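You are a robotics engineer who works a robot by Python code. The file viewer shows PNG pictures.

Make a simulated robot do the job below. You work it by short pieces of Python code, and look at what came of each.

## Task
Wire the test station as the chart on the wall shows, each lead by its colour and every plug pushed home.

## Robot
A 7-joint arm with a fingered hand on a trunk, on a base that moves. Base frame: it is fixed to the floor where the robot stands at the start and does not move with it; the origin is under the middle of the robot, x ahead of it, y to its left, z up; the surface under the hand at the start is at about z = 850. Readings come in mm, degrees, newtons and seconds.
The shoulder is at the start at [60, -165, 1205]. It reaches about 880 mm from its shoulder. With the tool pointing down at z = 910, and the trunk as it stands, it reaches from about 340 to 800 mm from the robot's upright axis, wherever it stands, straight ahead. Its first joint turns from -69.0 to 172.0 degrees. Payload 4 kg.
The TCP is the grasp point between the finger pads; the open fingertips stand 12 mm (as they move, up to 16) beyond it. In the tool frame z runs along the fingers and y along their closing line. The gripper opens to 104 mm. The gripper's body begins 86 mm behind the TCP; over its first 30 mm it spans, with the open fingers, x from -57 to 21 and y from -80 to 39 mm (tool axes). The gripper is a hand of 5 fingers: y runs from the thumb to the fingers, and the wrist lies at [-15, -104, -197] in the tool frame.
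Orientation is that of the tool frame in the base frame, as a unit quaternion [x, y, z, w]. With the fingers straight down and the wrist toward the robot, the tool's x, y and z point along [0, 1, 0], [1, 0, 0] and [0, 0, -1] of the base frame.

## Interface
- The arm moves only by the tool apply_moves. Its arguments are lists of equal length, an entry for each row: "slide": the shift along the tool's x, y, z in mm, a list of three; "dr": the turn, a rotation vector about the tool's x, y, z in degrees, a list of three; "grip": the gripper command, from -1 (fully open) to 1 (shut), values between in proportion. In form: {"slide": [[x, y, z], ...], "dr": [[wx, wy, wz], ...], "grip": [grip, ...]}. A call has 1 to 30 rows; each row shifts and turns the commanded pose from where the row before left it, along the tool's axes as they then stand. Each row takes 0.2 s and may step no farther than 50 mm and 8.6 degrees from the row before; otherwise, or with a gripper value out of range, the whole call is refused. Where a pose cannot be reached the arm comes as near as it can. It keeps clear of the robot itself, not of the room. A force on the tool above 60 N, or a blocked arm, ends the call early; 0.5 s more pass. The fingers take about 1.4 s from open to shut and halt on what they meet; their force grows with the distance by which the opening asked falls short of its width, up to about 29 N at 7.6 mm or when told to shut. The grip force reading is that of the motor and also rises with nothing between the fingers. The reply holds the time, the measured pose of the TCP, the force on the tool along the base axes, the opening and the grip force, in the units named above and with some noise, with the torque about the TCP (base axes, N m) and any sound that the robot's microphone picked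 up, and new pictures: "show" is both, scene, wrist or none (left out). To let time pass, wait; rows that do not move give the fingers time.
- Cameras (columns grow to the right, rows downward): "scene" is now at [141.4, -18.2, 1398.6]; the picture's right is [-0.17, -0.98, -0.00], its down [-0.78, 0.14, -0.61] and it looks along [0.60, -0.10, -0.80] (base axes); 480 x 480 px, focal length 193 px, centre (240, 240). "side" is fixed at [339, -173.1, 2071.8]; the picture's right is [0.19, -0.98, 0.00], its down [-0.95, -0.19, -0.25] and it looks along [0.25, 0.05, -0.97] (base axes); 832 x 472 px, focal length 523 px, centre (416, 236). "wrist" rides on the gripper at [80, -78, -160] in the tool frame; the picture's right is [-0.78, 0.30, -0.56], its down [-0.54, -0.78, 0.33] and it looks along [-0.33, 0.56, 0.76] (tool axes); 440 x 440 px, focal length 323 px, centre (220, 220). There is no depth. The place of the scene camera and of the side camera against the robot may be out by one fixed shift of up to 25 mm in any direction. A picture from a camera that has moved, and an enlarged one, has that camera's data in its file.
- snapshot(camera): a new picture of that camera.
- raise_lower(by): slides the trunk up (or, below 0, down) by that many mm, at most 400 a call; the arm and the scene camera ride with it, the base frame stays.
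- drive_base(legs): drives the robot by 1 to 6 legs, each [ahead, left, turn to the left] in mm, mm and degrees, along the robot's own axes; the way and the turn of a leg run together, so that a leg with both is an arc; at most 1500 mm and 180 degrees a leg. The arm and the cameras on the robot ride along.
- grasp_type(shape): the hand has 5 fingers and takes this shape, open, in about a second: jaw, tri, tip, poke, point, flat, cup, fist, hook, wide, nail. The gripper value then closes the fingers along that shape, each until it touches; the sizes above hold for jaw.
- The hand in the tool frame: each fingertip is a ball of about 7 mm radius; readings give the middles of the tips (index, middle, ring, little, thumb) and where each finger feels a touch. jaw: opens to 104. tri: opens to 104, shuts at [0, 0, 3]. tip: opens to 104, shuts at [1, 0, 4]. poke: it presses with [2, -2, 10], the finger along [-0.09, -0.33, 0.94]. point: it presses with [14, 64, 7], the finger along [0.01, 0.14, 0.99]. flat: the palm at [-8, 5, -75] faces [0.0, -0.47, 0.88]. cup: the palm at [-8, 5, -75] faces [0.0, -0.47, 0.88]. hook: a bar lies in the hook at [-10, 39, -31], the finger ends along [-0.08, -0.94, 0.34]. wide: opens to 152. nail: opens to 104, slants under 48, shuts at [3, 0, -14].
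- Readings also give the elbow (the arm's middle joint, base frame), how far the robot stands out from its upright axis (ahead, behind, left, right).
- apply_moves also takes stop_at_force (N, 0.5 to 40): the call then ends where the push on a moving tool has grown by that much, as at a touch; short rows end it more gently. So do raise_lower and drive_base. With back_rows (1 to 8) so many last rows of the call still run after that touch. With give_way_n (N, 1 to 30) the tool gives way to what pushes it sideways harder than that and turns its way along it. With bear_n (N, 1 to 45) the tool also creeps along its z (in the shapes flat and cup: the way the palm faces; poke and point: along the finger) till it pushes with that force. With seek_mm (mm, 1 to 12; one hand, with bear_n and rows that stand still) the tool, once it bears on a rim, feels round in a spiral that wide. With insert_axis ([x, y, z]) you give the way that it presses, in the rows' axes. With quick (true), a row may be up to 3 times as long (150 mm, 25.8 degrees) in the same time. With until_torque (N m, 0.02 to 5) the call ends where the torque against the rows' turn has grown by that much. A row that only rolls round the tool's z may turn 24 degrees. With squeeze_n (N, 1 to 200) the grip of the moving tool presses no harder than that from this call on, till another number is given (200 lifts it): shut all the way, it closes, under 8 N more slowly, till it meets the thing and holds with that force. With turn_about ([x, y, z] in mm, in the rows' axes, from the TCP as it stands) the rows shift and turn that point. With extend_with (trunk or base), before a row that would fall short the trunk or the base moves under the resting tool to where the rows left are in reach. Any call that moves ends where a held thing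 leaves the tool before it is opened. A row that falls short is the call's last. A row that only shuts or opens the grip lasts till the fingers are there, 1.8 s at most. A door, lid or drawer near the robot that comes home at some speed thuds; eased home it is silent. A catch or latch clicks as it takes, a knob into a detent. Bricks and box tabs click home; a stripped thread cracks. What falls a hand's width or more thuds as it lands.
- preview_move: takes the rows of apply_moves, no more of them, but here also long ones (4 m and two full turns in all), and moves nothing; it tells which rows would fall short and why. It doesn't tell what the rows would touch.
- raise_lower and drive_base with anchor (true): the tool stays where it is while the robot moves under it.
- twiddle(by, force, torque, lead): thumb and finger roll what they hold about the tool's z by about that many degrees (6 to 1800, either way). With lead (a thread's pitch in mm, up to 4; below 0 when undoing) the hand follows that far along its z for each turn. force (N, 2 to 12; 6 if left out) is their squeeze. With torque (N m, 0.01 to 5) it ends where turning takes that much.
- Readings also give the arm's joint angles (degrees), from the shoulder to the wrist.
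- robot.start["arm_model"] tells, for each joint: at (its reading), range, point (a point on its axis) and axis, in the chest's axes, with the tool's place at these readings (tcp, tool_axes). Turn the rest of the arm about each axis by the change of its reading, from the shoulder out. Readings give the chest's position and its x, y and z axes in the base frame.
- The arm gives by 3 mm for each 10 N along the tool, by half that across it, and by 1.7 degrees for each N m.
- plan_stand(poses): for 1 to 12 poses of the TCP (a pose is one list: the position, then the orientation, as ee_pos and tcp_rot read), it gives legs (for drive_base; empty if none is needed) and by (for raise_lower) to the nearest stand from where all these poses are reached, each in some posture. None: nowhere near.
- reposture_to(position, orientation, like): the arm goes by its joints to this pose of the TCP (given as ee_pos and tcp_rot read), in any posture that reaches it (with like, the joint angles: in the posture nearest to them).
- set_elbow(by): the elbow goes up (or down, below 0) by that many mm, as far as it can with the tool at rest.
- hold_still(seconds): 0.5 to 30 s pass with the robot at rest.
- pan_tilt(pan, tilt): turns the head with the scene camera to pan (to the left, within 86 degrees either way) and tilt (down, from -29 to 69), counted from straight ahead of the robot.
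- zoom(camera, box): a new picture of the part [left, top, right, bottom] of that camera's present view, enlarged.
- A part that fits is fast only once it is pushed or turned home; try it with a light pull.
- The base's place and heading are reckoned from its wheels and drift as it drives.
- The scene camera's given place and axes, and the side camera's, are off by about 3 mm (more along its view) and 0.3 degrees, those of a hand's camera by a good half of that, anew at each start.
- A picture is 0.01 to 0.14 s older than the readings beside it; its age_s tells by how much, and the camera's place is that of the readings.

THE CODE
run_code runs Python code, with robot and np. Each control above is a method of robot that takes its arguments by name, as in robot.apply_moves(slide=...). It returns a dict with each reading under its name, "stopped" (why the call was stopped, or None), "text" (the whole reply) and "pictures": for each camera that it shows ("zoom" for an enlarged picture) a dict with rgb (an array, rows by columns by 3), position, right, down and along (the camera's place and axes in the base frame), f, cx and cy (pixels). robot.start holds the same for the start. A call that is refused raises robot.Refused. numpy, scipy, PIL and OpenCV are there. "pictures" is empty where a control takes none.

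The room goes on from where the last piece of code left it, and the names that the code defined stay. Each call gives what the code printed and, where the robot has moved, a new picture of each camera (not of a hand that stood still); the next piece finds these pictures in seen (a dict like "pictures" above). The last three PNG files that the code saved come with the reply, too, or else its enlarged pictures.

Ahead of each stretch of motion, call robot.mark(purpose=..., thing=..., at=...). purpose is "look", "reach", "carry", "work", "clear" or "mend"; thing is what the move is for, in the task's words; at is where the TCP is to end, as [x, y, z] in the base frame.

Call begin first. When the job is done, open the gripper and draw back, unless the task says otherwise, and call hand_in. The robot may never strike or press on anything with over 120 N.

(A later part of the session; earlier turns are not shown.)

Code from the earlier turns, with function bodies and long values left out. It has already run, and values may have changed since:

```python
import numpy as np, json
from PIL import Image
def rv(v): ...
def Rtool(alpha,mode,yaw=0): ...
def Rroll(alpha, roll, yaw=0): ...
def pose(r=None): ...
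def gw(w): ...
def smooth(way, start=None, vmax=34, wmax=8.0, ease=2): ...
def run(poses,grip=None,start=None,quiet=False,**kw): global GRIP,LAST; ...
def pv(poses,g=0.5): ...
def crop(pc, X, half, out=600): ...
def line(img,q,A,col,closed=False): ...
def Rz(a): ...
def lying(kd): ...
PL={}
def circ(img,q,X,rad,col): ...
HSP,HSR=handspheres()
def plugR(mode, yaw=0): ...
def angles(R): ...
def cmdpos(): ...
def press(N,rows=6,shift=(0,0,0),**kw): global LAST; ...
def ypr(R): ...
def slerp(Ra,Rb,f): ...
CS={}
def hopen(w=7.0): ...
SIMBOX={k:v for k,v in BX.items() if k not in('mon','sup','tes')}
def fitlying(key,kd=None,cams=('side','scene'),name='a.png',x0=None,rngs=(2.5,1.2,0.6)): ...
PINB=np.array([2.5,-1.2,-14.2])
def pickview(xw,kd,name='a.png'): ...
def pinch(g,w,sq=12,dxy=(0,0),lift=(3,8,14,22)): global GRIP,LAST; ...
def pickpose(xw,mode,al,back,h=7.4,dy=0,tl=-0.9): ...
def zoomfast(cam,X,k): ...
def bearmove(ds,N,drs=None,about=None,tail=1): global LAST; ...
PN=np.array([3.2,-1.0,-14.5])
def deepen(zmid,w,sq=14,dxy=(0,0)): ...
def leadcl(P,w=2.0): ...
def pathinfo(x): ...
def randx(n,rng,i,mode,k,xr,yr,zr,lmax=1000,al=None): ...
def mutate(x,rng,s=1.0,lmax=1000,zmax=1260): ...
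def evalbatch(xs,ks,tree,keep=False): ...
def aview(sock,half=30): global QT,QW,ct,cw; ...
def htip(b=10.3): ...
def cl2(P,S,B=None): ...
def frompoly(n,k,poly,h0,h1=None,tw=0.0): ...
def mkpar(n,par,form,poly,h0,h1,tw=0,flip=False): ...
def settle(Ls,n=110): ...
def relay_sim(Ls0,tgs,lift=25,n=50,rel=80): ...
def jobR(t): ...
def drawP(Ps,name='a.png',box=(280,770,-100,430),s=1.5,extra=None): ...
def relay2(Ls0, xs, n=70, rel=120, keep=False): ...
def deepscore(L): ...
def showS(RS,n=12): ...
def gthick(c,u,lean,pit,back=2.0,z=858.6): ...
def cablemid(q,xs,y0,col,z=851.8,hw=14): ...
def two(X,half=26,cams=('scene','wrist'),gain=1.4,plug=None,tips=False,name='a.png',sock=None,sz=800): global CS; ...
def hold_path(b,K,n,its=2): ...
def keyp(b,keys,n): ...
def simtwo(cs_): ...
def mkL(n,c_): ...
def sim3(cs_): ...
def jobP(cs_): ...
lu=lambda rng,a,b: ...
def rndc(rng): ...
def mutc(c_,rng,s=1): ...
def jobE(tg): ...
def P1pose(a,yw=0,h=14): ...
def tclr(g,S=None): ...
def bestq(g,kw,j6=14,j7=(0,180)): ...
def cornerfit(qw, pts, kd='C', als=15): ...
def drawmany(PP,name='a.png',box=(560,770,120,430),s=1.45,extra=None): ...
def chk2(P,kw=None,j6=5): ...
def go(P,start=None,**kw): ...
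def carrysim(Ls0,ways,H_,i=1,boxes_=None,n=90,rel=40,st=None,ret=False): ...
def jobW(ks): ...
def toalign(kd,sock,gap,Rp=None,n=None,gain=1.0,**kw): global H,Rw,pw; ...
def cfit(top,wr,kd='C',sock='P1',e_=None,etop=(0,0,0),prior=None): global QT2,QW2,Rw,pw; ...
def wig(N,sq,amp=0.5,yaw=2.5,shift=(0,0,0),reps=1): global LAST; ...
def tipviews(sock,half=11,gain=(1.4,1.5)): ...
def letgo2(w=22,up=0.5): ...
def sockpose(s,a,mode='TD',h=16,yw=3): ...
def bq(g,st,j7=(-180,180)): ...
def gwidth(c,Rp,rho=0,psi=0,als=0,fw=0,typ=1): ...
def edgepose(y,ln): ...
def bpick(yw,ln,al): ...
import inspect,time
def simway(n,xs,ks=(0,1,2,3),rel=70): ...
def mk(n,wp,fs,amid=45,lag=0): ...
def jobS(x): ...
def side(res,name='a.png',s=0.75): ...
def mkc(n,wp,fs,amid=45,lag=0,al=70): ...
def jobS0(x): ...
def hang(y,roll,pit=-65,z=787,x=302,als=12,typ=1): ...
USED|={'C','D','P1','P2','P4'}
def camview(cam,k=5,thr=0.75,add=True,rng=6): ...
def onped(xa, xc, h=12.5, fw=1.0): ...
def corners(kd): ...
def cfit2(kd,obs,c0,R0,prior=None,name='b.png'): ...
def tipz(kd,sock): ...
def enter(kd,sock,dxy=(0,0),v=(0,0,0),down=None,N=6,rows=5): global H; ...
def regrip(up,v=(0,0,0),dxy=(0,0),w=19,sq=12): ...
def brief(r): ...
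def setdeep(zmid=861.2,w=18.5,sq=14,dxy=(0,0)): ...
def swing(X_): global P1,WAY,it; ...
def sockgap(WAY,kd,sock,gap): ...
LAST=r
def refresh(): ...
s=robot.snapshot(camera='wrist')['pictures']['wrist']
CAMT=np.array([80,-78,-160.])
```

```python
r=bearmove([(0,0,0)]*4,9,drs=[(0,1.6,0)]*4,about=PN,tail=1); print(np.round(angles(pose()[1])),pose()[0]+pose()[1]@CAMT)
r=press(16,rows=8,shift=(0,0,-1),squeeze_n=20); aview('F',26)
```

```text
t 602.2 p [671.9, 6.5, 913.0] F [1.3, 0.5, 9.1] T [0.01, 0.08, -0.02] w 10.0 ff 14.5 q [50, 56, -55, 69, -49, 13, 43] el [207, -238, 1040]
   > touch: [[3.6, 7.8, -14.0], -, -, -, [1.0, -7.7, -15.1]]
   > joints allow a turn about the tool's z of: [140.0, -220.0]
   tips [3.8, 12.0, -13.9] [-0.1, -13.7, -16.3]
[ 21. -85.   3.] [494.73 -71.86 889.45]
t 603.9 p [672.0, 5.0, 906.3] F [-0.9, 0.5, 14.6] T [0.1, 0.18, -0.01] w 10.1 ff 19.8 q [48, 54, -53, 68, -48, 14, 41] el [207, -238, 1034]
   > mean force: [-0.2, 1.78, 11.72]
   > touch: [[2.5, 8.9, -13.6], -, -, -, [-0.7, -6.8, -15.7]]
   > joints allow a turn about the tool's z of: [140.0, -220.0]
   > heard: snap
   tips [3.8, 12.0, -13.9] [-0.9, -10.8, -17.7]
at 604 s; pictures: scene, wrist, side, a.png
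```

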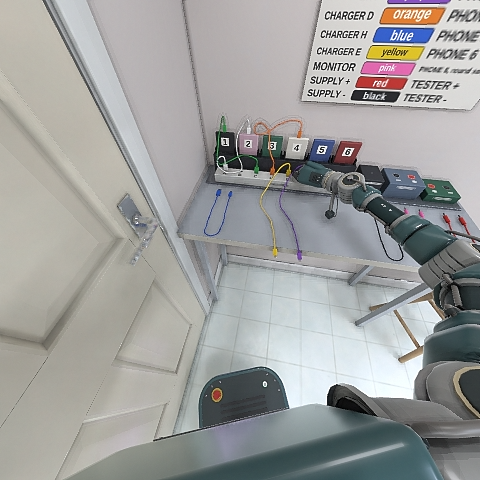

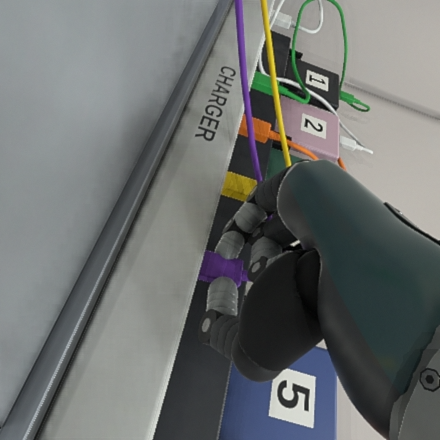

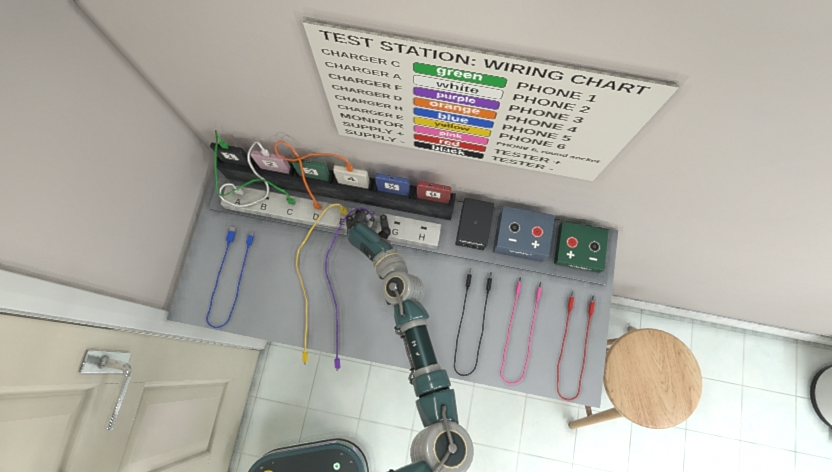

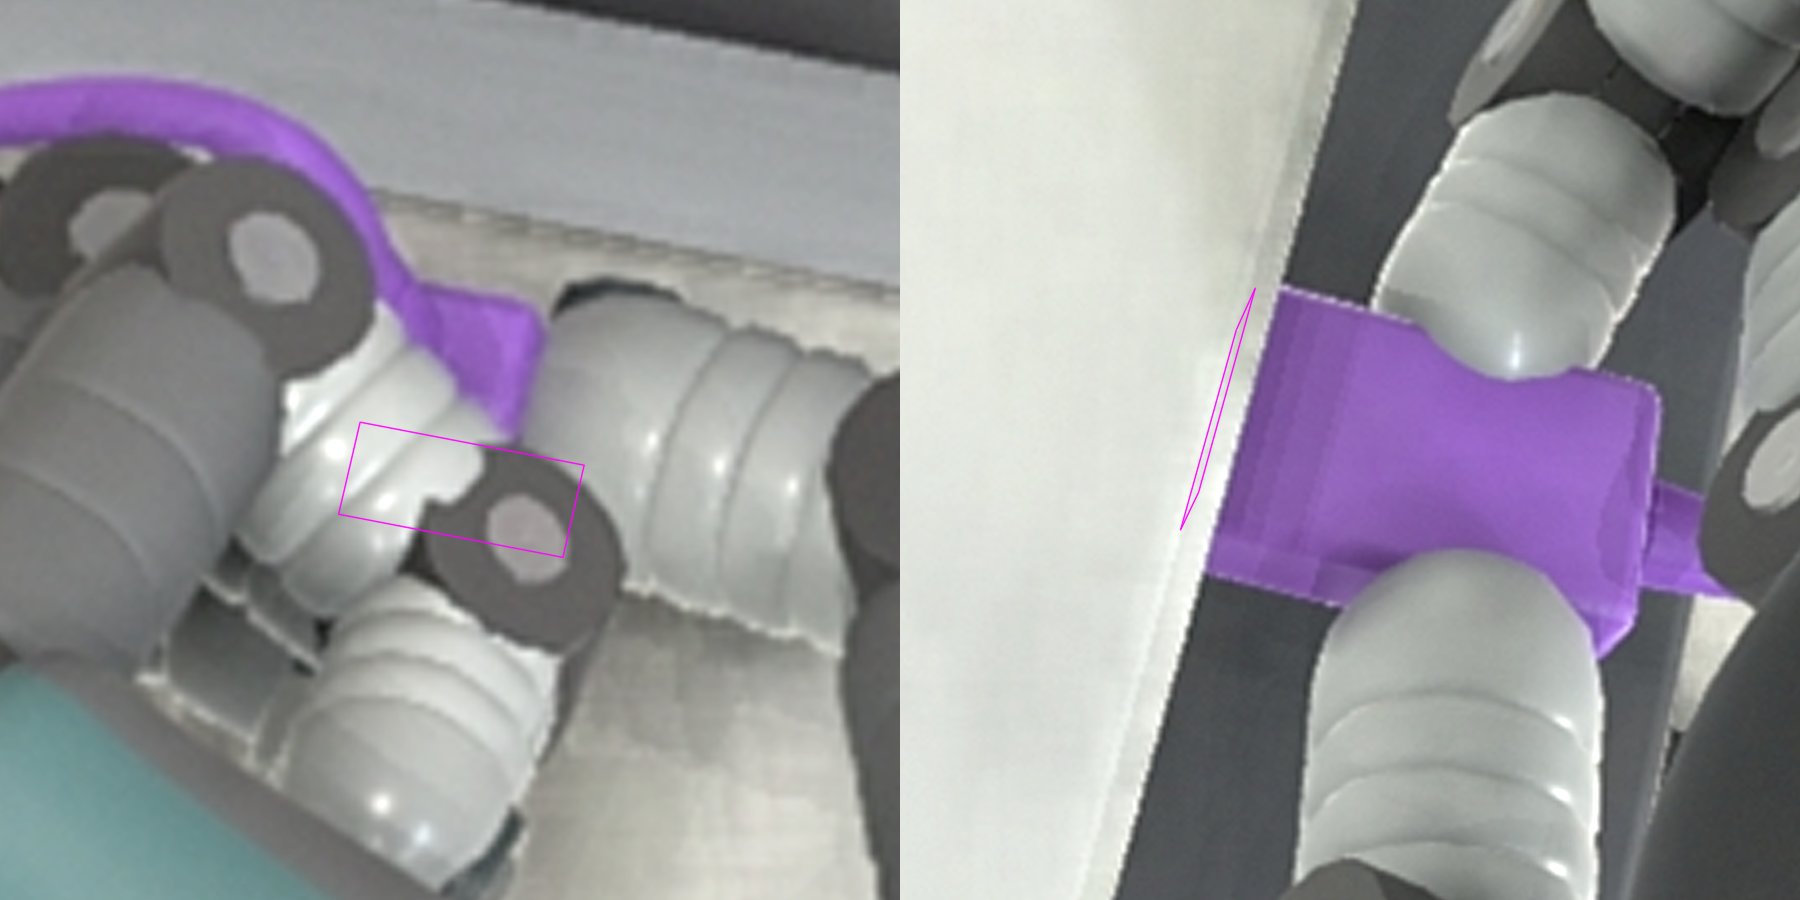

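```python
USED.add('F')
robot.mark(purpose='clear',thing='purple big plug in charger F',at=(pose()[0]+[-55,-10,25]).tolist())
letgo2(22); p,R=pose(); pc=cmdpos(); print(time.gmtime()[3:5])
PL['blueA']=fitlying('blueA',name='b.png'); PL['blueC']=fitlying('blueC',name='a.png')
print([(HSP[i].round().tolist(),float(HSR[i])) for i in range(len(HSP)) if HSP[i][2]<-100])
for a in [(25,5,60),(25,3,60),(20,5,60),(20,6,55),(15,8,55),(25,0,55),(30,0,60),(20,3,50)]:
    g_=bpick(*a); print(a,cl2([g_],hopen(5),SIMBOX),bq(g_,(-158,88,20.5,-40)))
def cpick(yw,ln,al):
    xw=PL['blueC']; Rt=Rz(xw[2]+yw)@rv([np.radians(ln),0,0])@Rtool(al,'HS',0); return np.r_[xw[:2],861.2]-np.array([5,0,0])-Rt@PN,Rt
for a in [(0,0,70),(5,0,70),(10,0,70),(10,0,65),(5,3,70),(0,4,70),(15,0,70)]:
    g_=cpick(*a); print('C',a,cl2([g_],hopen(5),SIMBOX),bq(g_,(-158,88,20.5,-40)))
```

```text
unloaded [-0.9, -1.0, 5.5]
t 607.0 p [672.6, 5.2, 908.1] F [0.3, -1.0, -0.9] T [0.02, -0.02, 0.02] w 22.6 ff 0.1 q [50, 55, -55, 69, -48, 13, 43] el [203, -241, 1041]
   > mean force: [-0.26, -0.42, 0.63]
   > joints allow a turn about the tool's z of: [130.0, -220.0]
   tips [2.2, 18.7, -13.0] [2.3, -20.2, -14.9]
(14, 35)
blueA [558.83 331.29   0.37] was [558.31 330.4    0.27] fit 0.8
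blueC [559.71 283.83   1.36] was [560.39 282.38   0.29] fit 0.86
[([-4.0, -25.0, -115.0], 22.0), ([-18.0, -25.0, -115.0], 22.0), ([-32.0, -25.0, -115.0], 22.0), ([-15.0, -35.0, -110.0], 30.0), ([-15.0, -54.0, -132.0], 34.0), ([-15.0, -72.0, -153.0], 38.0), ([-15.0, -104.0, -197.0], 58.0), ([86.0, -88.0, -174.0], 18.0), ([20.0, -88.0, -174.0], 7.0), ([37.0, -88.0, -174.0], 7.0), ([53.0, -88.0, -174.0], 7.0), ([70.0, -88.0, -174.0], 7.0)]
(25, 5, 60) {'table': (-3.8, 0, [-31, 23, -34]), 'left': (10.1, 0, [-15, -104, -197])} (np.float64(20.90659560180461), [75, -2, -89, 38, -143, 82, -35], [253, 100, 1079])
(25, 3, 60) {'table': (-3.0, 0, [-31, 23, -34]), 'left': (5.2, 0, [-15, -104, -197])} (np.float64(19.72114396234923), [76, -3, -92, 37, -142, 82, -35], [251, 106, 1083])
(20, 5, 60) {'table': (-3.8, 0, [-31, 23, -34]), 'left': (-1.5, 0, [-15, -104, -197])} (np.float64(16.764837317506505), [75, -6, -89, 31, -142, 83, -33], [242, 122, 1082])
(20, 6, 55) {'table': (-7.6, 0, [-31, 23, -34]), 'left': (4.5, 0, [-15, -104, -197])} (np.float64(20.09029740363195), [75, -3, -92, 38, -143, 82, -26], [251, 104, 1080])
(15, 8, 55) {'table': (-8.4, 0, [-31, 23, -34]), 'left': (-2.6, 0, [-15, -104, -197])} (np.float64(17.227628438033975), [75, -6, -90, 33, -143, 83, -24], [243, 119, 1078])
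(25, 0, 55) {'table': (-5.1, 0, [-31, 23, -34]), 'left': (3.4, 0, [-15, -104, -197])} (np.float64(20.350446854679603), [76, -3, -99, 40, -143, 82, -27], [253, 103, 1084])
(30, 0, 60) {'table': (-1.7, 0, [-31, 23, -34]), 'left': (10.4, 0, [-15, -104, -197])} (np.float64(21.6896885065226), [77, -1, -98, 41, -140, 80, -35], [257, 96, 1089])
(20, 3, 50) {'table': (-9.5, 0, [-31, 23, -34]), 'left': (0.8, 0, [-15, -104, -197])} (np.float64(19.904918663347615), [76, -3, -99, 40, -144, 82, -19], [251, 105, 1081])
C (0, 0, 70) {'table': (2.5, 0, [3, 18, -13]), 'left': (-8.4, 0, [-15, -104, -197])} (-99, None, None)
C (5, 0, 70) {'table': (2.5, 0, [3, 18, -13]), 'left': (-0.9, 0, [-15, -104, -197])} (-99, None, None)
C (10, 0, 70) {'table': (2.5, 0, [3, 18, -13]), 'left': (7.4, 0, [-15, -104, -197])} (-99, None, None)
C (10, 0, 65) {'table': (2.6, 0, [3, 18, -13]), 'left': (10.1, 0, [-15, -104, -197])} (np.float64(15.703954916294549), [76, -7, -89, 25, -141, 90, -35], [240, 127, 1085])
C (5, 3, 70) {'table': (1.5, 0, [3, 18, -13]), 'left': (7.8, 0, [-15, -104, -197])} (-99, None, None)
C (0, 4, 70) {'table': (1.2, 0, [3, 18, -13]), 'left': (3.4, 0, [-15, -104, -197])} (-99, None, None)
C (15, 0, 70) {'table': (2.5, 0, [3, 18, -13])} (np.float64(16.677986970507447), [77, -6, -91, 25, -136, 89, -42], [244, 123, 1092])
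at 607 s; pictures: scene, wrist, side, b.png, a.png
```

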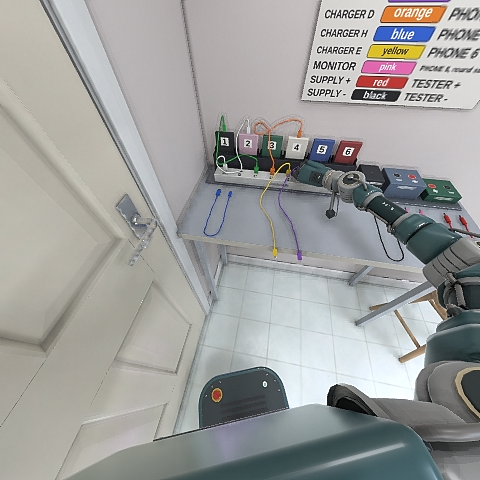

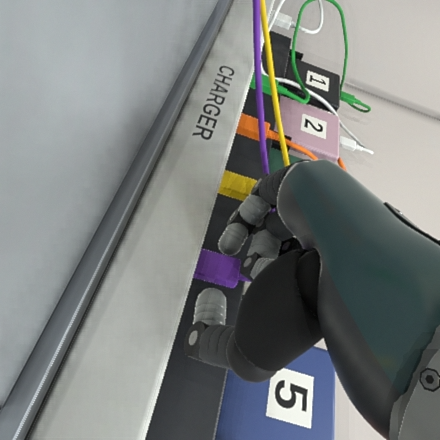

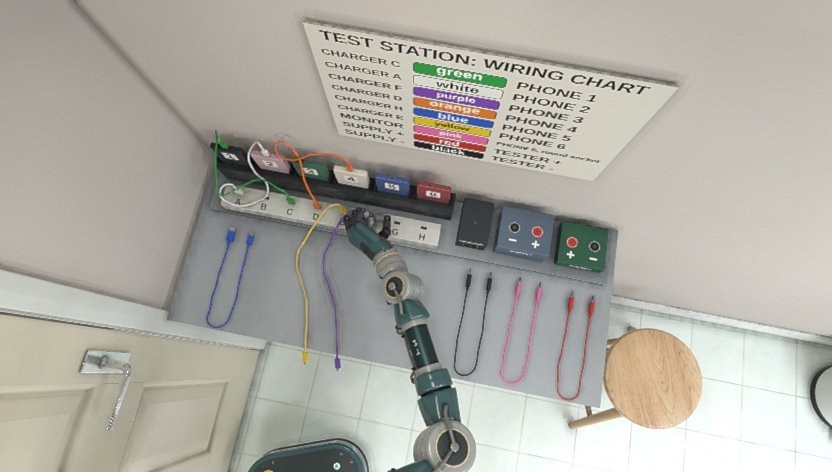

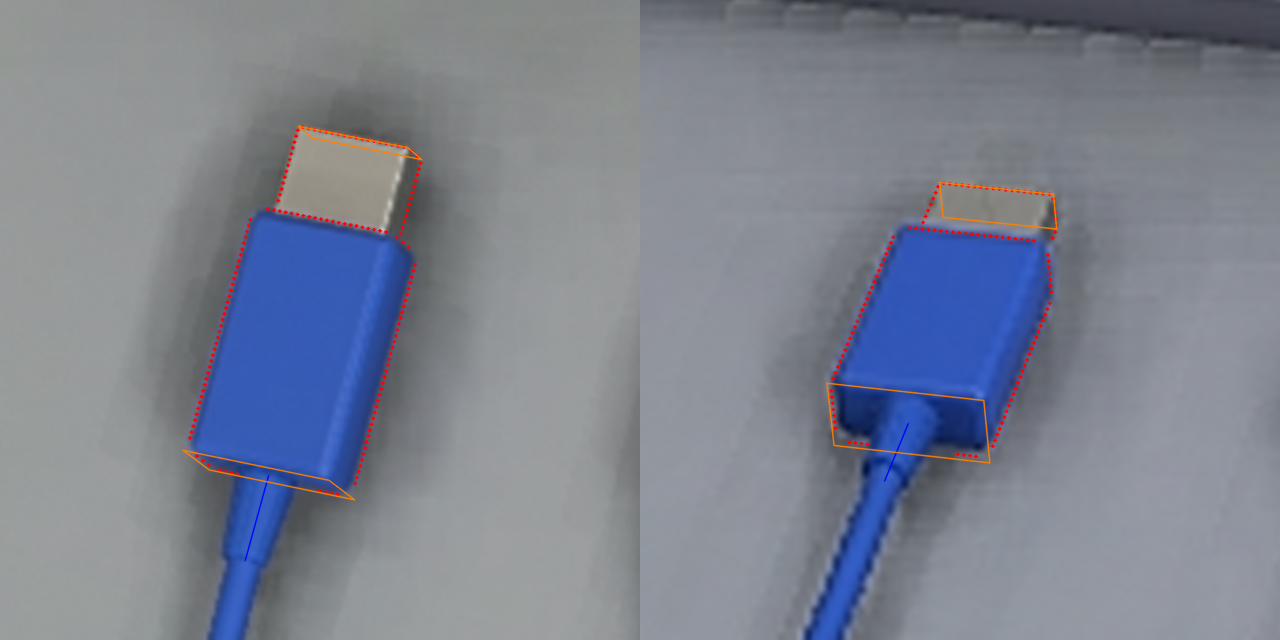

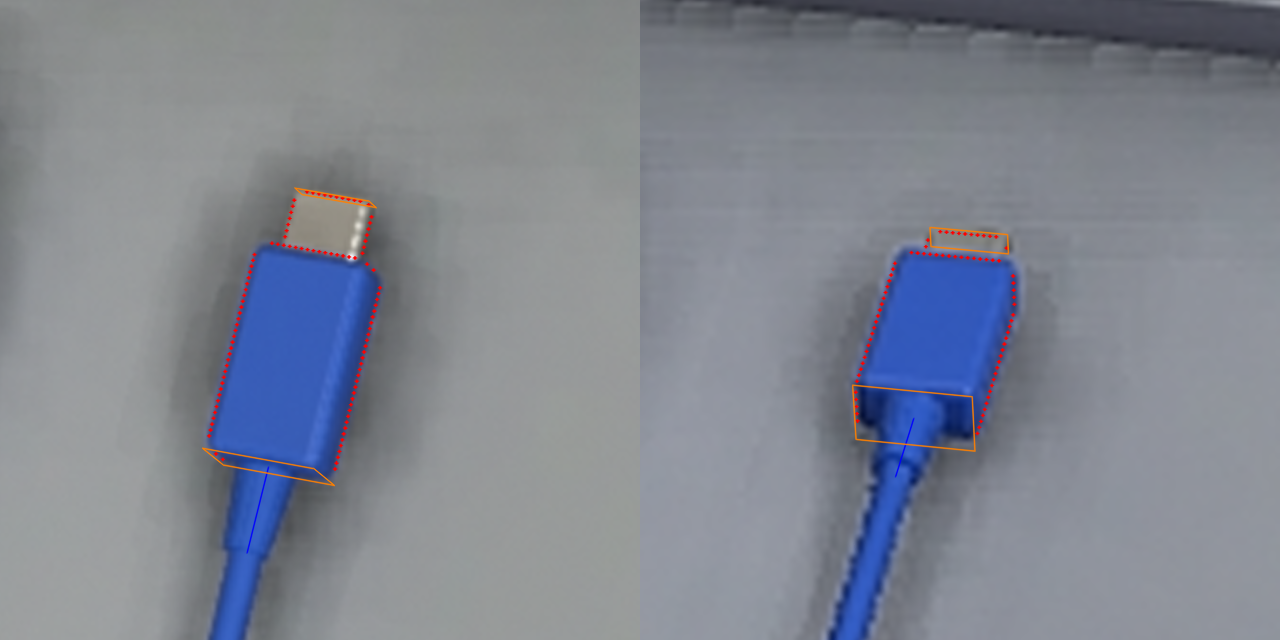

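```python
def clw(g_,w=5):
    S=hopen(w); C_=S@g_[1].T+g_[0]; t=C_[:,2]-HSR-850; tipm=np.linalg.norm(S[:,[0,2]]-[3,-14],axis=1)<9
    return round(t[~tipm].min(),1),round((434.5-C_[:,1]-HSR).min(),1)
print(clw(pickpose(PL['yellowA'],'HS',70,5)))
for yw in (22,26,30):
    for ln in (2,5,8):
        print(yw,ln,[(al,clw(bpick(yw,ln,al)),int(bq(bpick(yw,ln,al),(-158,88,20.5,-40))[0])) for al in (62,65,68)])
print([(a,clw(cpick(*a)),int(bq(cpick(*a),(-158,88,20.5,-40))[0])) for a in [(10,0,65),(12,0,68),(15,0,68),(20,0,70),(8,3,65)]])
```

```text
(np.float64(5.4), np.float64(328.5))
22 2 [(62, (np.float64(-1.0), np.float64(-6.3)), 14), (65, (np.float64(1.0), np.float64(-9.3)), 11), (68, (np.float64(3.1), np.float64(-12.3)), -99)]
22 5 [(62, (np.float64(-2.3), np.float64(1.4)), 17), (65, (np.float64(-0.2), np.float64(-1.3)), 14), (68, (np.float64(1.8), np.float64(-4.1)), 9)]
22 8 [(62, (np.float64(-3.5), np.float64(9.3)), 19), (65, (np.float64(-1.5), np.float64(6.9)), 17), (68, (np.float64(0.5), np.float64(4.3)), 13)]
26 2 [(62, (np.float64(-1.0), np.float64(2.9)), 18), (65, (np.float64(1.0), np.float64(-0.5)), 16), (68, (np.float64(3.1), np.float64(-4.1)), 13)]
26 5 [(62, (np.float64(-2.3), np.float64(10.4)), 20), (65, (np.float64(-0.2), np.float64(7.2)), 18), (68, (np.float64(1.8), np.float64(3.8)), 15)]
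26 8 [(62, (np.float64(-3.5), np.float64(18.1)), 22), (65, (np.float64(-1.5), np.float64(15.1)), 20), (68, (np.float64(0.5), np.float64(11.9)), 17)]
30 2 [(62, (np.float64(-1.0), np.float64(12.4)), 21), (65, (np.float64(1.0), np.float64(8.4)), 19), (68, (np.float64(3.1), np.float64(4.3)), 17)]
30 5 [(62, (np.float64(-2.3), np.float64(19.6)), 23), (65, (np.float64(-0.2), np.float64(15.8)), 21), (68, (np.float64(1.8), np.float64(11.9)), 19)]
30 8 [(62, (np.float64(-3.5), np.float64(27.0)), 24), (65, (np.float64(-1.5), np.float64(23.5)), 22), (68, (np.float64(0.5), np.float64(19.8)), 20)]
[((10, 0, 65), (np.float64(4.9), np.float64(10.1)), 15), ((12, 0, 68), (np.float64(7.0), np.float64(12.2)), 15), ((15, 0, 68), (np.float64(7.0), np.float64(17.8)), 18), ((20, 0, 70), (np.float64(8.3), np.float64(25.7)), 21), ((8, 3, 65), (np.float64(3.7), np.float64(14.6)), 16)]
at 607 s; pictures: none, as the robot has not moved
```

```python
def bpick(yw,ln,al,back=2.0): 
    xw=PL['blueA']; Rt=Rz(xw[2]+yw)@rv([np.radians(ln),0,0])@Rtool(al,'HS',0); return np.r_[xw[:2],857.6]-np.array([back,0,0])-Rt@PINB,Rt
gB=bpick(28,2,63); p,R=pose(); pc=cmdpos()
Pa=[(pc+[0,0,4],R),(pc+[-4,0,8],R),(pc+[-14,0,11],R)]
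P=smooth([(pc+[-55,-10,25],R),(np.array([570,20,1020.]),Rroll(30,-130,5)),(np.array([540,180,1030.]),Rroll(48,160,20)),(np.array([552,300,935.]),slerp(gB[1],Rroll(60,110,28),0.3)),(gB[0]+[0,0,22],gB[1])],start=Pa[-1],vmax=34)
print(len(P),pv(Pa+P),cl2(P[2:],hopen(5),SIMBOX),[int(bq(x,(-158,88,20.5,-40))[0]) for x in P[::3]])
if pv(Pa+P).startswith('every'):
    r=run(Pa+P[:3],start=(pc,R))
    robot.mark(purpose='reach',thing='blue lead, big plug',at=gB[0].tolist())
    r=go(P[3:],start=P[2],grip=gw(27)); pickview(PL['blueA'],'A')
```

```text
31 every row is in reach {'left': (6.4, 28, [-15, -104, -197])} [67, 50, 50, 54, 42, 34, 29, 27, 28, 27, 20]
t 609.0 p [602.5, -4.3, 945.7] F [0.4, 0.2, -0.7] T [-0.01, -0.04, 0.01] w 22.6 ff 0.0 q [72, 72, -88, 91, -52, 2, 60] el [179, -301, 1125]
   > joints allow a turn about the tool's z of: [0.0, -210.0]
   tips [2.2, 18.7, -13.0] [2.3, -20.2, -14.9]
   err [ 0.49 -0.96 -1.16] [-0.07  0.03 -0.18]
t 615.8 p [563.2, 333.2, 866.3] F [-0.8, -0.2, 0.5] T [0.03, -0.07, 0.02] w 26.5 ff 0.1 q [88, -4, -117, 40, -114, 77, -34] el [258, 112, 1137]
   > joints allow a turn about the tool's z of: [10.0, -80.0]
   tips [1.8, 21.0, -13.6] [2.0, -20.8, -14.7]
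   err [2.32 0.54 0.52] [ 0.31  0.11 -0.2 ]
at 616 s; pictures: scene, wrist, side, a.png
```

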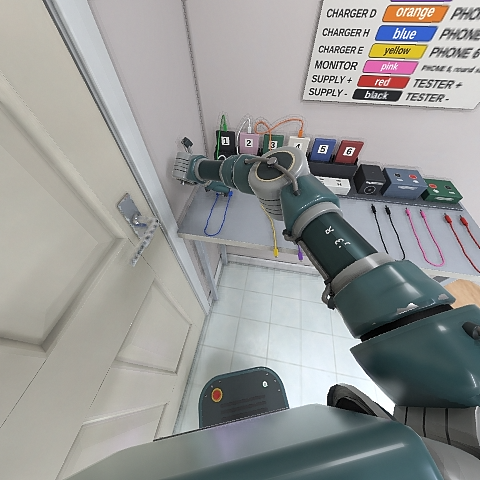

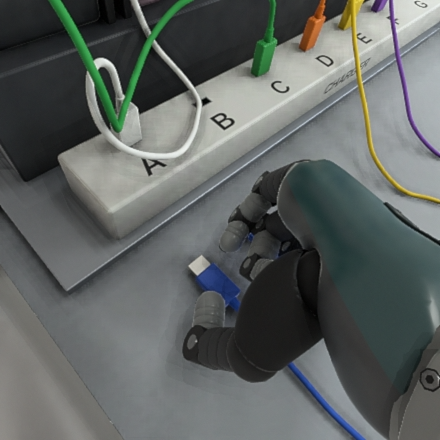

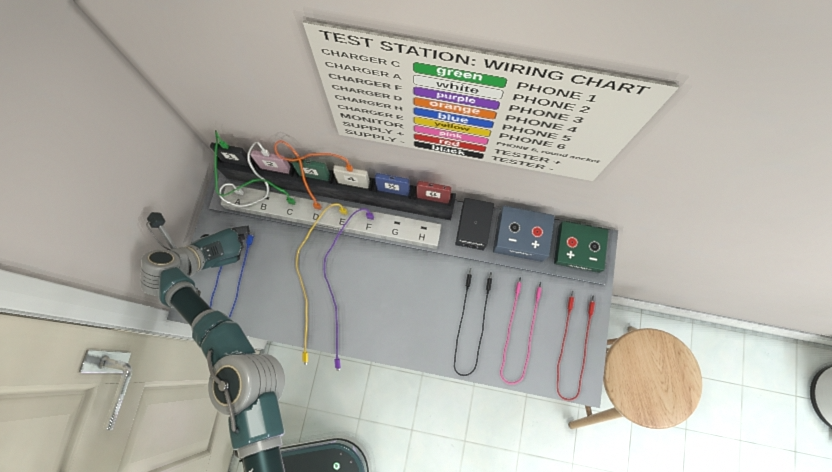

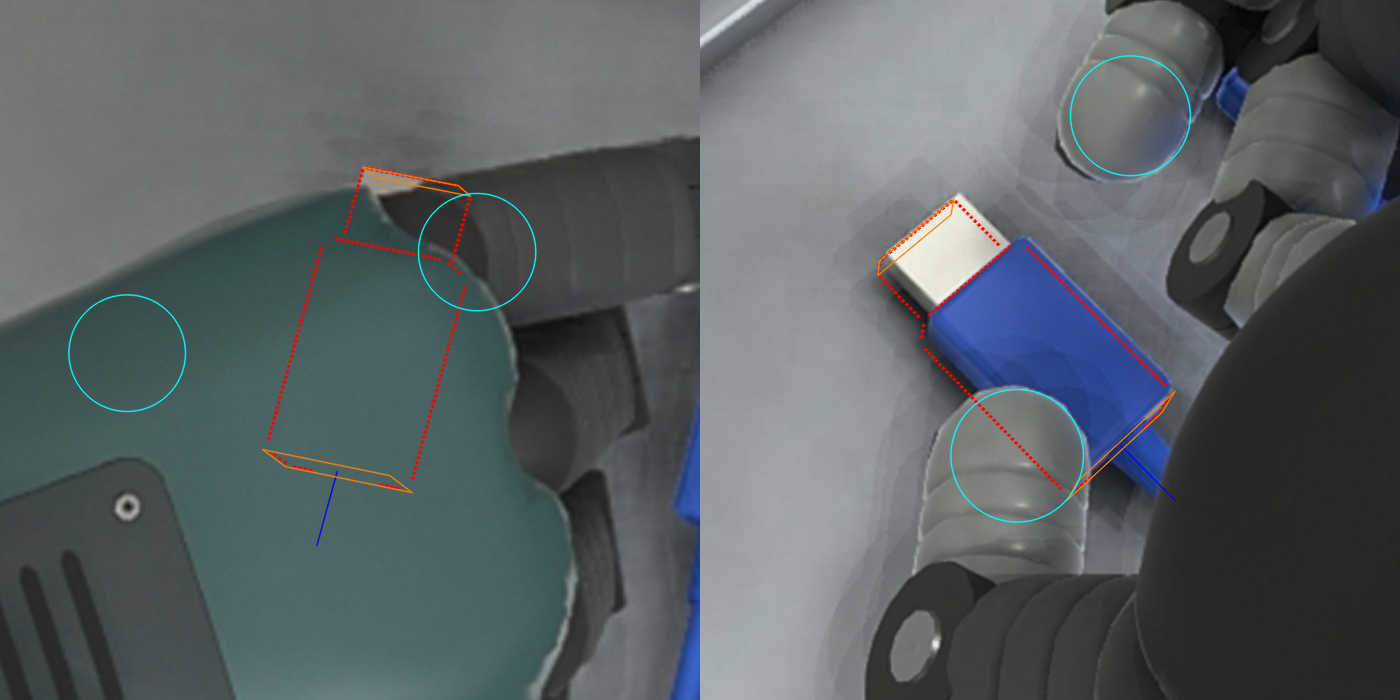

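```python
def lowsph(g_,w=6,zmax=861):
    C_=hopen(w)@g_[1].T+g_[0]
    for c_,r_,s_ in zip(C_,HSR,HSP):
        if c_[2]-r_<zmax: print(s_.round(),c_.round(1),r_,'bottom',round(c_[2]-r_-850,1))
lowsph(gB)
X=np.array([535,300,858.]); two(X,45,cams=('side','scene'),gain=1.5)
```

```text
[  3.  13. -13.] [567.3 314.  856.1] 7.0 bottom -0.9
[  3.  22. -14.] [571.  305.7 857.1] 7.5 bottom -0.4
[  3.  31. -16.] [574.7 297.5 858.1] 8.0 bottom 0.1
[  3.  31. -16.] [574.7 297.5 858.1] 8.0 bottom 0.1
[  3.  38. -27.] [573.  290.1 867.7] 8.75 bottom 9.0
[  3. -14. -14.] [548.4 348.1 858.3] 7.5 bottom 0.8
[  2. -26. -16.] [541.3 358.4 860.3] 8.5 bottom 1.8
[  2. -39. -18.] [534.2 368.7 862.3] 9.5 bottom 2.8
[  2. -39. -18.] [534.2 368.7 862.3] 9.5 bottom 2.8
[ -9.   3. -30.] [543.6 319.  866.3] 8.0 bottom 8.3
[-10.  18. -29.] [549.7 305.9 864.2] 8.75 bottom 5.5
[-12.  32. -28.] [555.8 292.8 862.2] 9.5 bottom 2.7
[-26.   0. -38.] [525.7 312.8 865.8] 8.0 bottom 7.8
[-28.  12. -36.] [529.9 302.1 862.5] 8.75 bottom 3.8
[-31.  23. -34.] [534.2 291.5 859.2] 9.5 bottom -0.3
[-44.   4. -49.] [509.3 299.9 867.6] 8.75 bottom 8.8
[-47.  12. -46.] [511.7 291.7 863. ] 9.5 bottom 3.5
[-12.  32. -28.] [555.8 292.8 862.2] 9.5 bottom 2.7
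[-31.  23. -34.] [534.2 291.5 859.2] 9.5 bottom -0.3
[-47.  12. -46.] [511.7 291.7 863. ] 9.5 bottom 3.5
at 616 s; pictures: a.png
```

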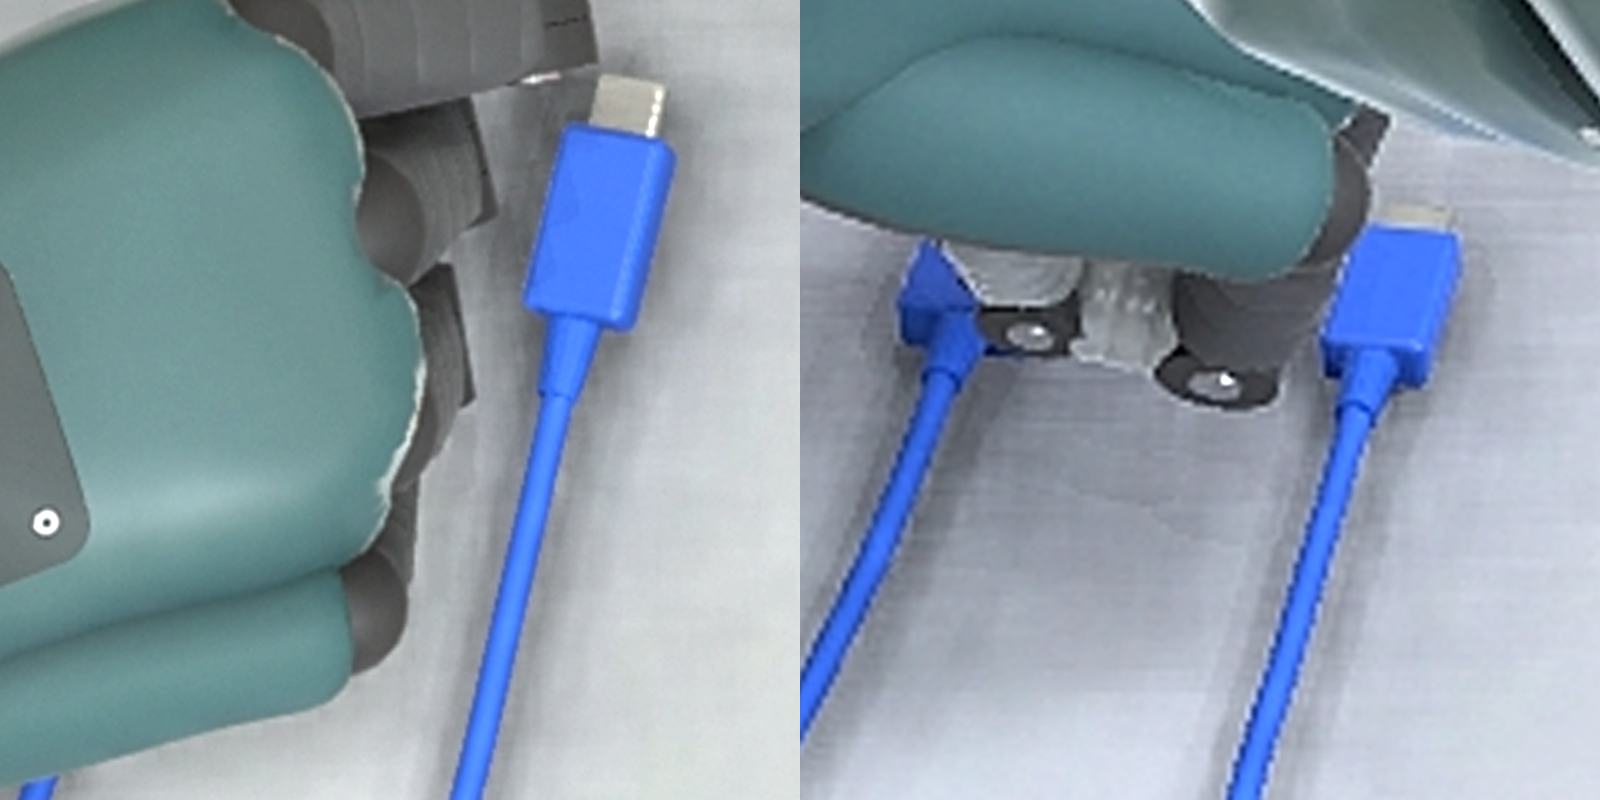

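```python
p,R=pose(); Xw=p+R@[-15,-104,-197]; print(Xw,p+R@[86,-88,-174])
out=[]
for cam in ('side','scene'):
    q=crop(zoomfast(cam,Xw+[20,0,0],3.5),Xw,110,800); im=q['rgb'].copy()
    for r_ in (40,50,58): circ(im,q,Xw,r_,(255,0,0))
    line(im,q,[[Xw[0]-100,434.5,Xw[2]],[Xw[0]+150,434.5,Xw[2]]],(0,255,0)); line(im,q,[[Xw[0],434.5,Xw[2]-100],[Xw[0],434.5,Xw[2]+100]],(0,255,0)); out.append(im)
Image.fromarray(np.hstack(out)).save('a.png')
```

```text
[ 426.61  370.18 1039.  ] [ 523.16  402.59 1063.78]
at 616 s; pictures: a.png
```

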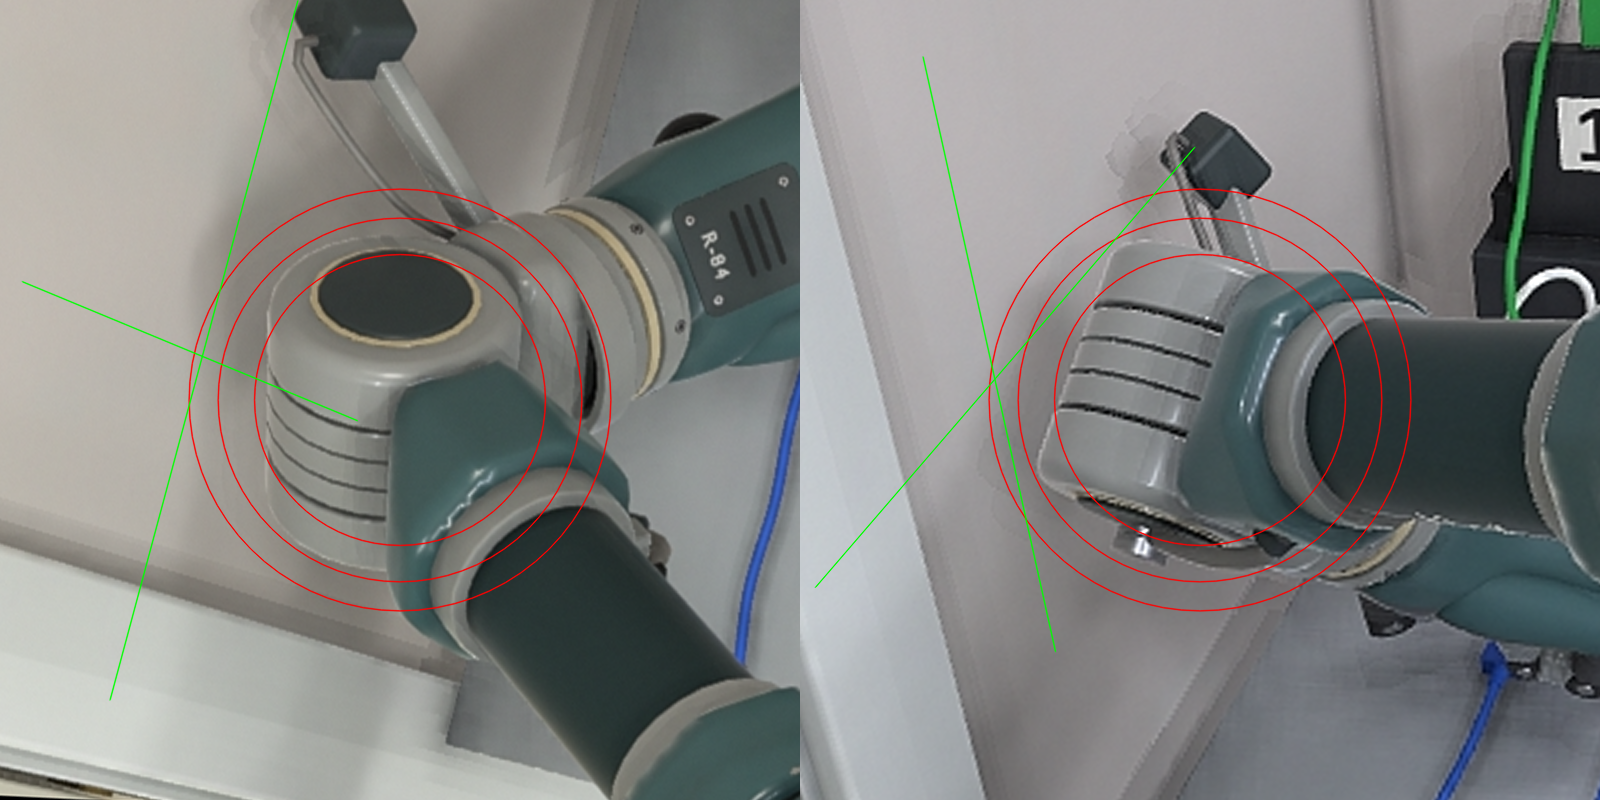

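```python
gB=bpick(28,2.5,66,back=1.0); gB=(gB[0]+[0,2.0,0],gB[1]); lowsph(gB,zmax=856); print(gB[0]+gB[1]@[86,-88,-174],gB[0]+gB[1]@[-15,-104,-197]); refresh()
p0,R0=pinch(gB,27,sq=9,lift=None); print('pinch at',p0+R0@PN); X=np.r_[PL['blueA'][:2],856]; two(X,40,cams=('scene','wrist'),gain=1.4,tips=True,plug=('A',)+tuple(lying('A')(PL['blueA'])))
```

```text
[  3.  13. -13.] [568.2 316.  855.8] 7.0 bottom -1.2
[  3.  22. -14.] [572.  307.8 856.8] 7.5 bottom -0.7
[  3.  31. -16.] [575.8 299.5 857.8] 8.0 bottom -0.2
[  3.  31. -16.] [575.8 299.5 857.8] 8.0 bottom -0.2
[  3. -14. -14.] [549.4 350.1 858.4] 7.5 bottom 0.9
[  2. -26. -16.] [542.4 360.4 860.6] 8.5 bottom 2.1
[  2. -39. -18.] [535.3 370.7 862.8] 9.5 bottom 3.3
[  2. -39. -18.] [535.3 370.7 862.8] 9.5 bottom 3.3
[-12.  32. -28.] [557.1 294.9 862.9] 9.5 bottom 3.4
[-28.  12. -36.] [531.3 304.2 864.3] 8.75 bottom 5.6
[-31.  23. -34.] [535.4 293.5 861. ] 9.5 bottom 1.5
[-12.  32. -28.] [557.1 294.9 862.9] 9.5 bottom 3.4
[-31.  23. -34.] [535.4 293.5 861. ] 9.5 bottom 1.5
[ 530.28  408.05 1041.16] [ 432.85  374.6  1021.81]
pose moved [ 0.3 -0.5 -1.6]
t 618.1 p [560.0, 334.2, 845.8] F [-0.2, 0.2, 0.4] T [0.02, -0.05, -0.01] w 27.1 ff 0.0 q [80, -6, -102, 32, -128, 80, -42] el [247, 120, 1102]
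   > touch: [[-3.3, 23.8, -7.8], -, -, -, -]
   > joints allow a turn about the tool's z of: [10.0, -170.0]
   > stopped in row 8: the force on the tool changed by as much as was asked; the commanded pose now lies on the row's line, as far along as the tool got
   tips [1.3, 20.9, -14.1] [2.0, -20.8, -14.7]
   err [-1.18 -0.23  4.73] [-0.17 -0.25  0.15]
t 619.6 p [560.6, 332.9, 843.7] F [0.8, -0.5, 1.9] T [-0.05, 0.02, 0.04] w 16.7 ff 8.7 q [80, -6, -103, 32, -128, 79, -42] el [247, 120, 1102]
   > mean force: [0.49, -0.75, 2.92]
   > touch: [[1.6, 13.1, -11.4], -, -, -, [1.0, -10.3, -16.1]]
   > joints allow a turn about the tool's z of: [10.0, -170.0]
   tips [3.9, 13.5, -15.1] [3.5, -15.2, -15.5]
pinch at [557.74 331.87 858.27]
at 620 s; pictures: scene, wrist, side, a.png
```

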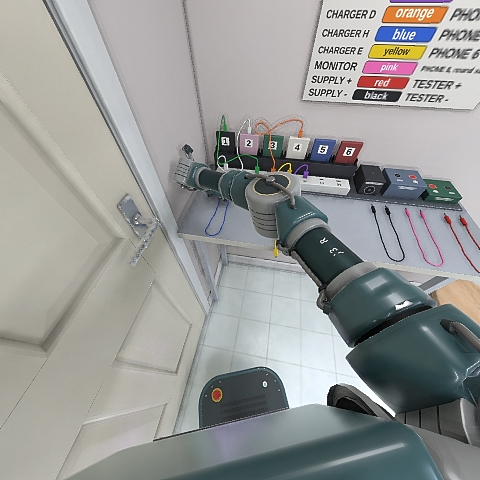

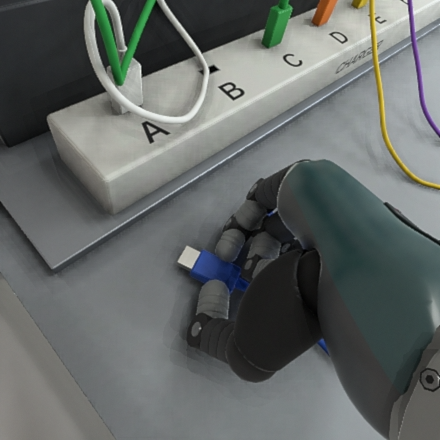

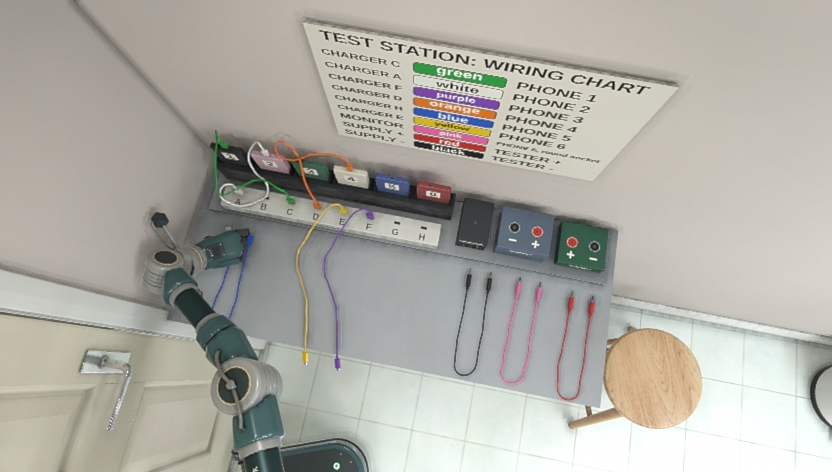

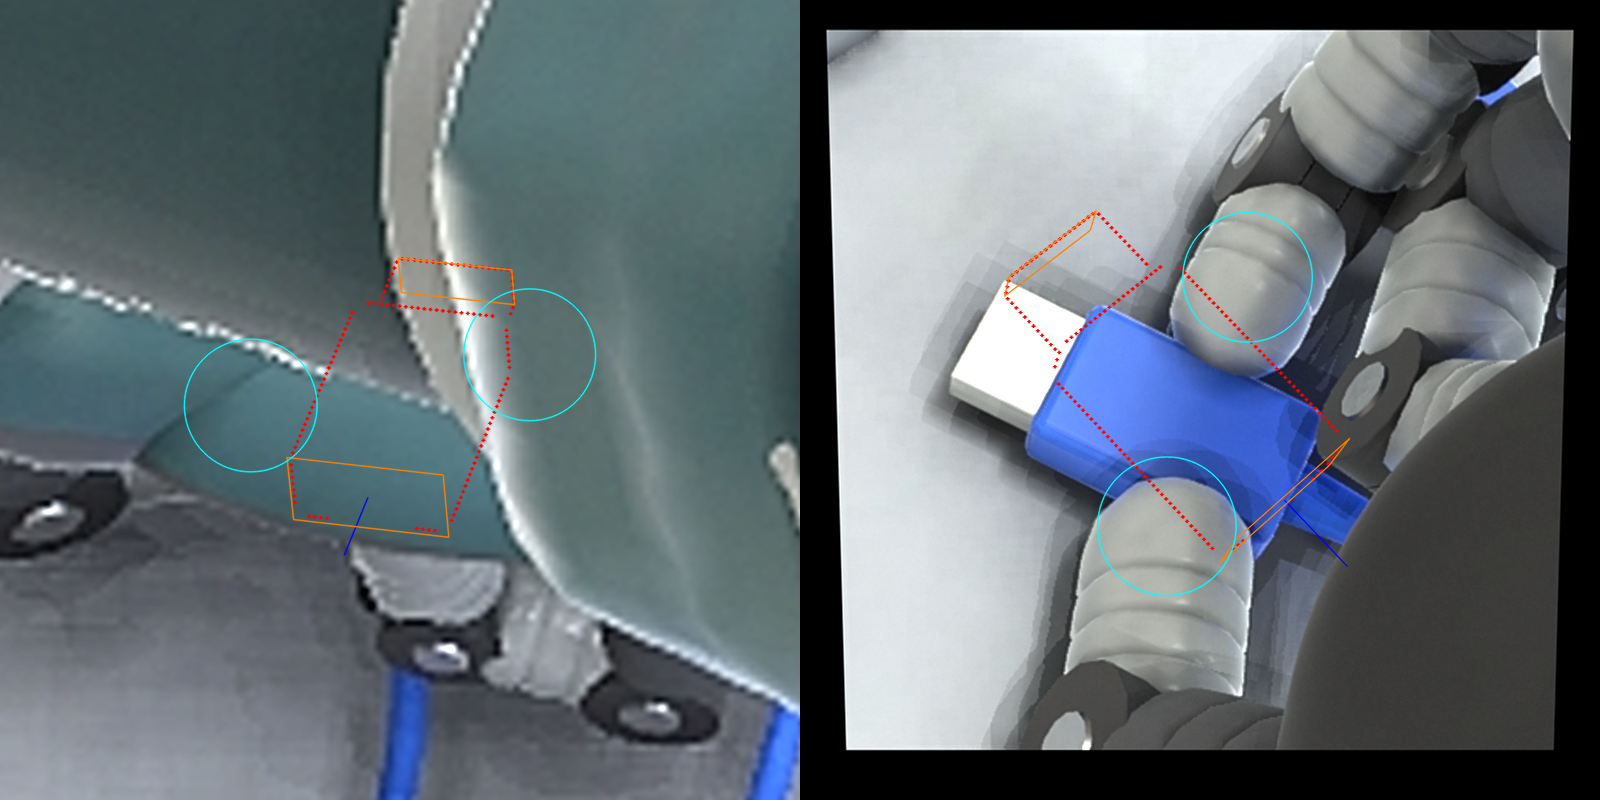

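```python
del CS['scene']
pw,Rw=cfit2('A',dict(wrist=dict(tlf=(205,283),trf=(153,375),trb=(152,394),flf=(302,306),frf=(236,415),frb=(228,452),rlf=(516,410))),np.array([559,332,854.5]),Rz(18),prior=[3,3,0.3,0.5,0.5,10])
xc=fitlying('blueC',cams=('side',),name='a.png'); xa=np.r_[pw[:2],ypr(Rw)[0]]; p,R=pose(); print('pinch rel',Rw.T@(p+R@PN-pw))
```

```text
fit [-0.85  2.8  -0.08  0.11  0.09  4.98] res [ 0.6 -0.9  0.4  0.6 -0.2 -0.4 -0.9 -1.7 -0.6  4.  -0.4  0.2  3.6  0.1 -0.3  0.9 -0.3  0.2  0.2  0.5]
c [558.15 334.8  854.42] [23. -0.  0.] in tool [  3.19  -3.23 -10.19]
blueC [559.65 283.87   1.49] was [559.71 283.83   1.36] fit 0.71
pinch rel [-1.52 -2.52  3.86]
at 620 s; pictures: b.png, a.png
```

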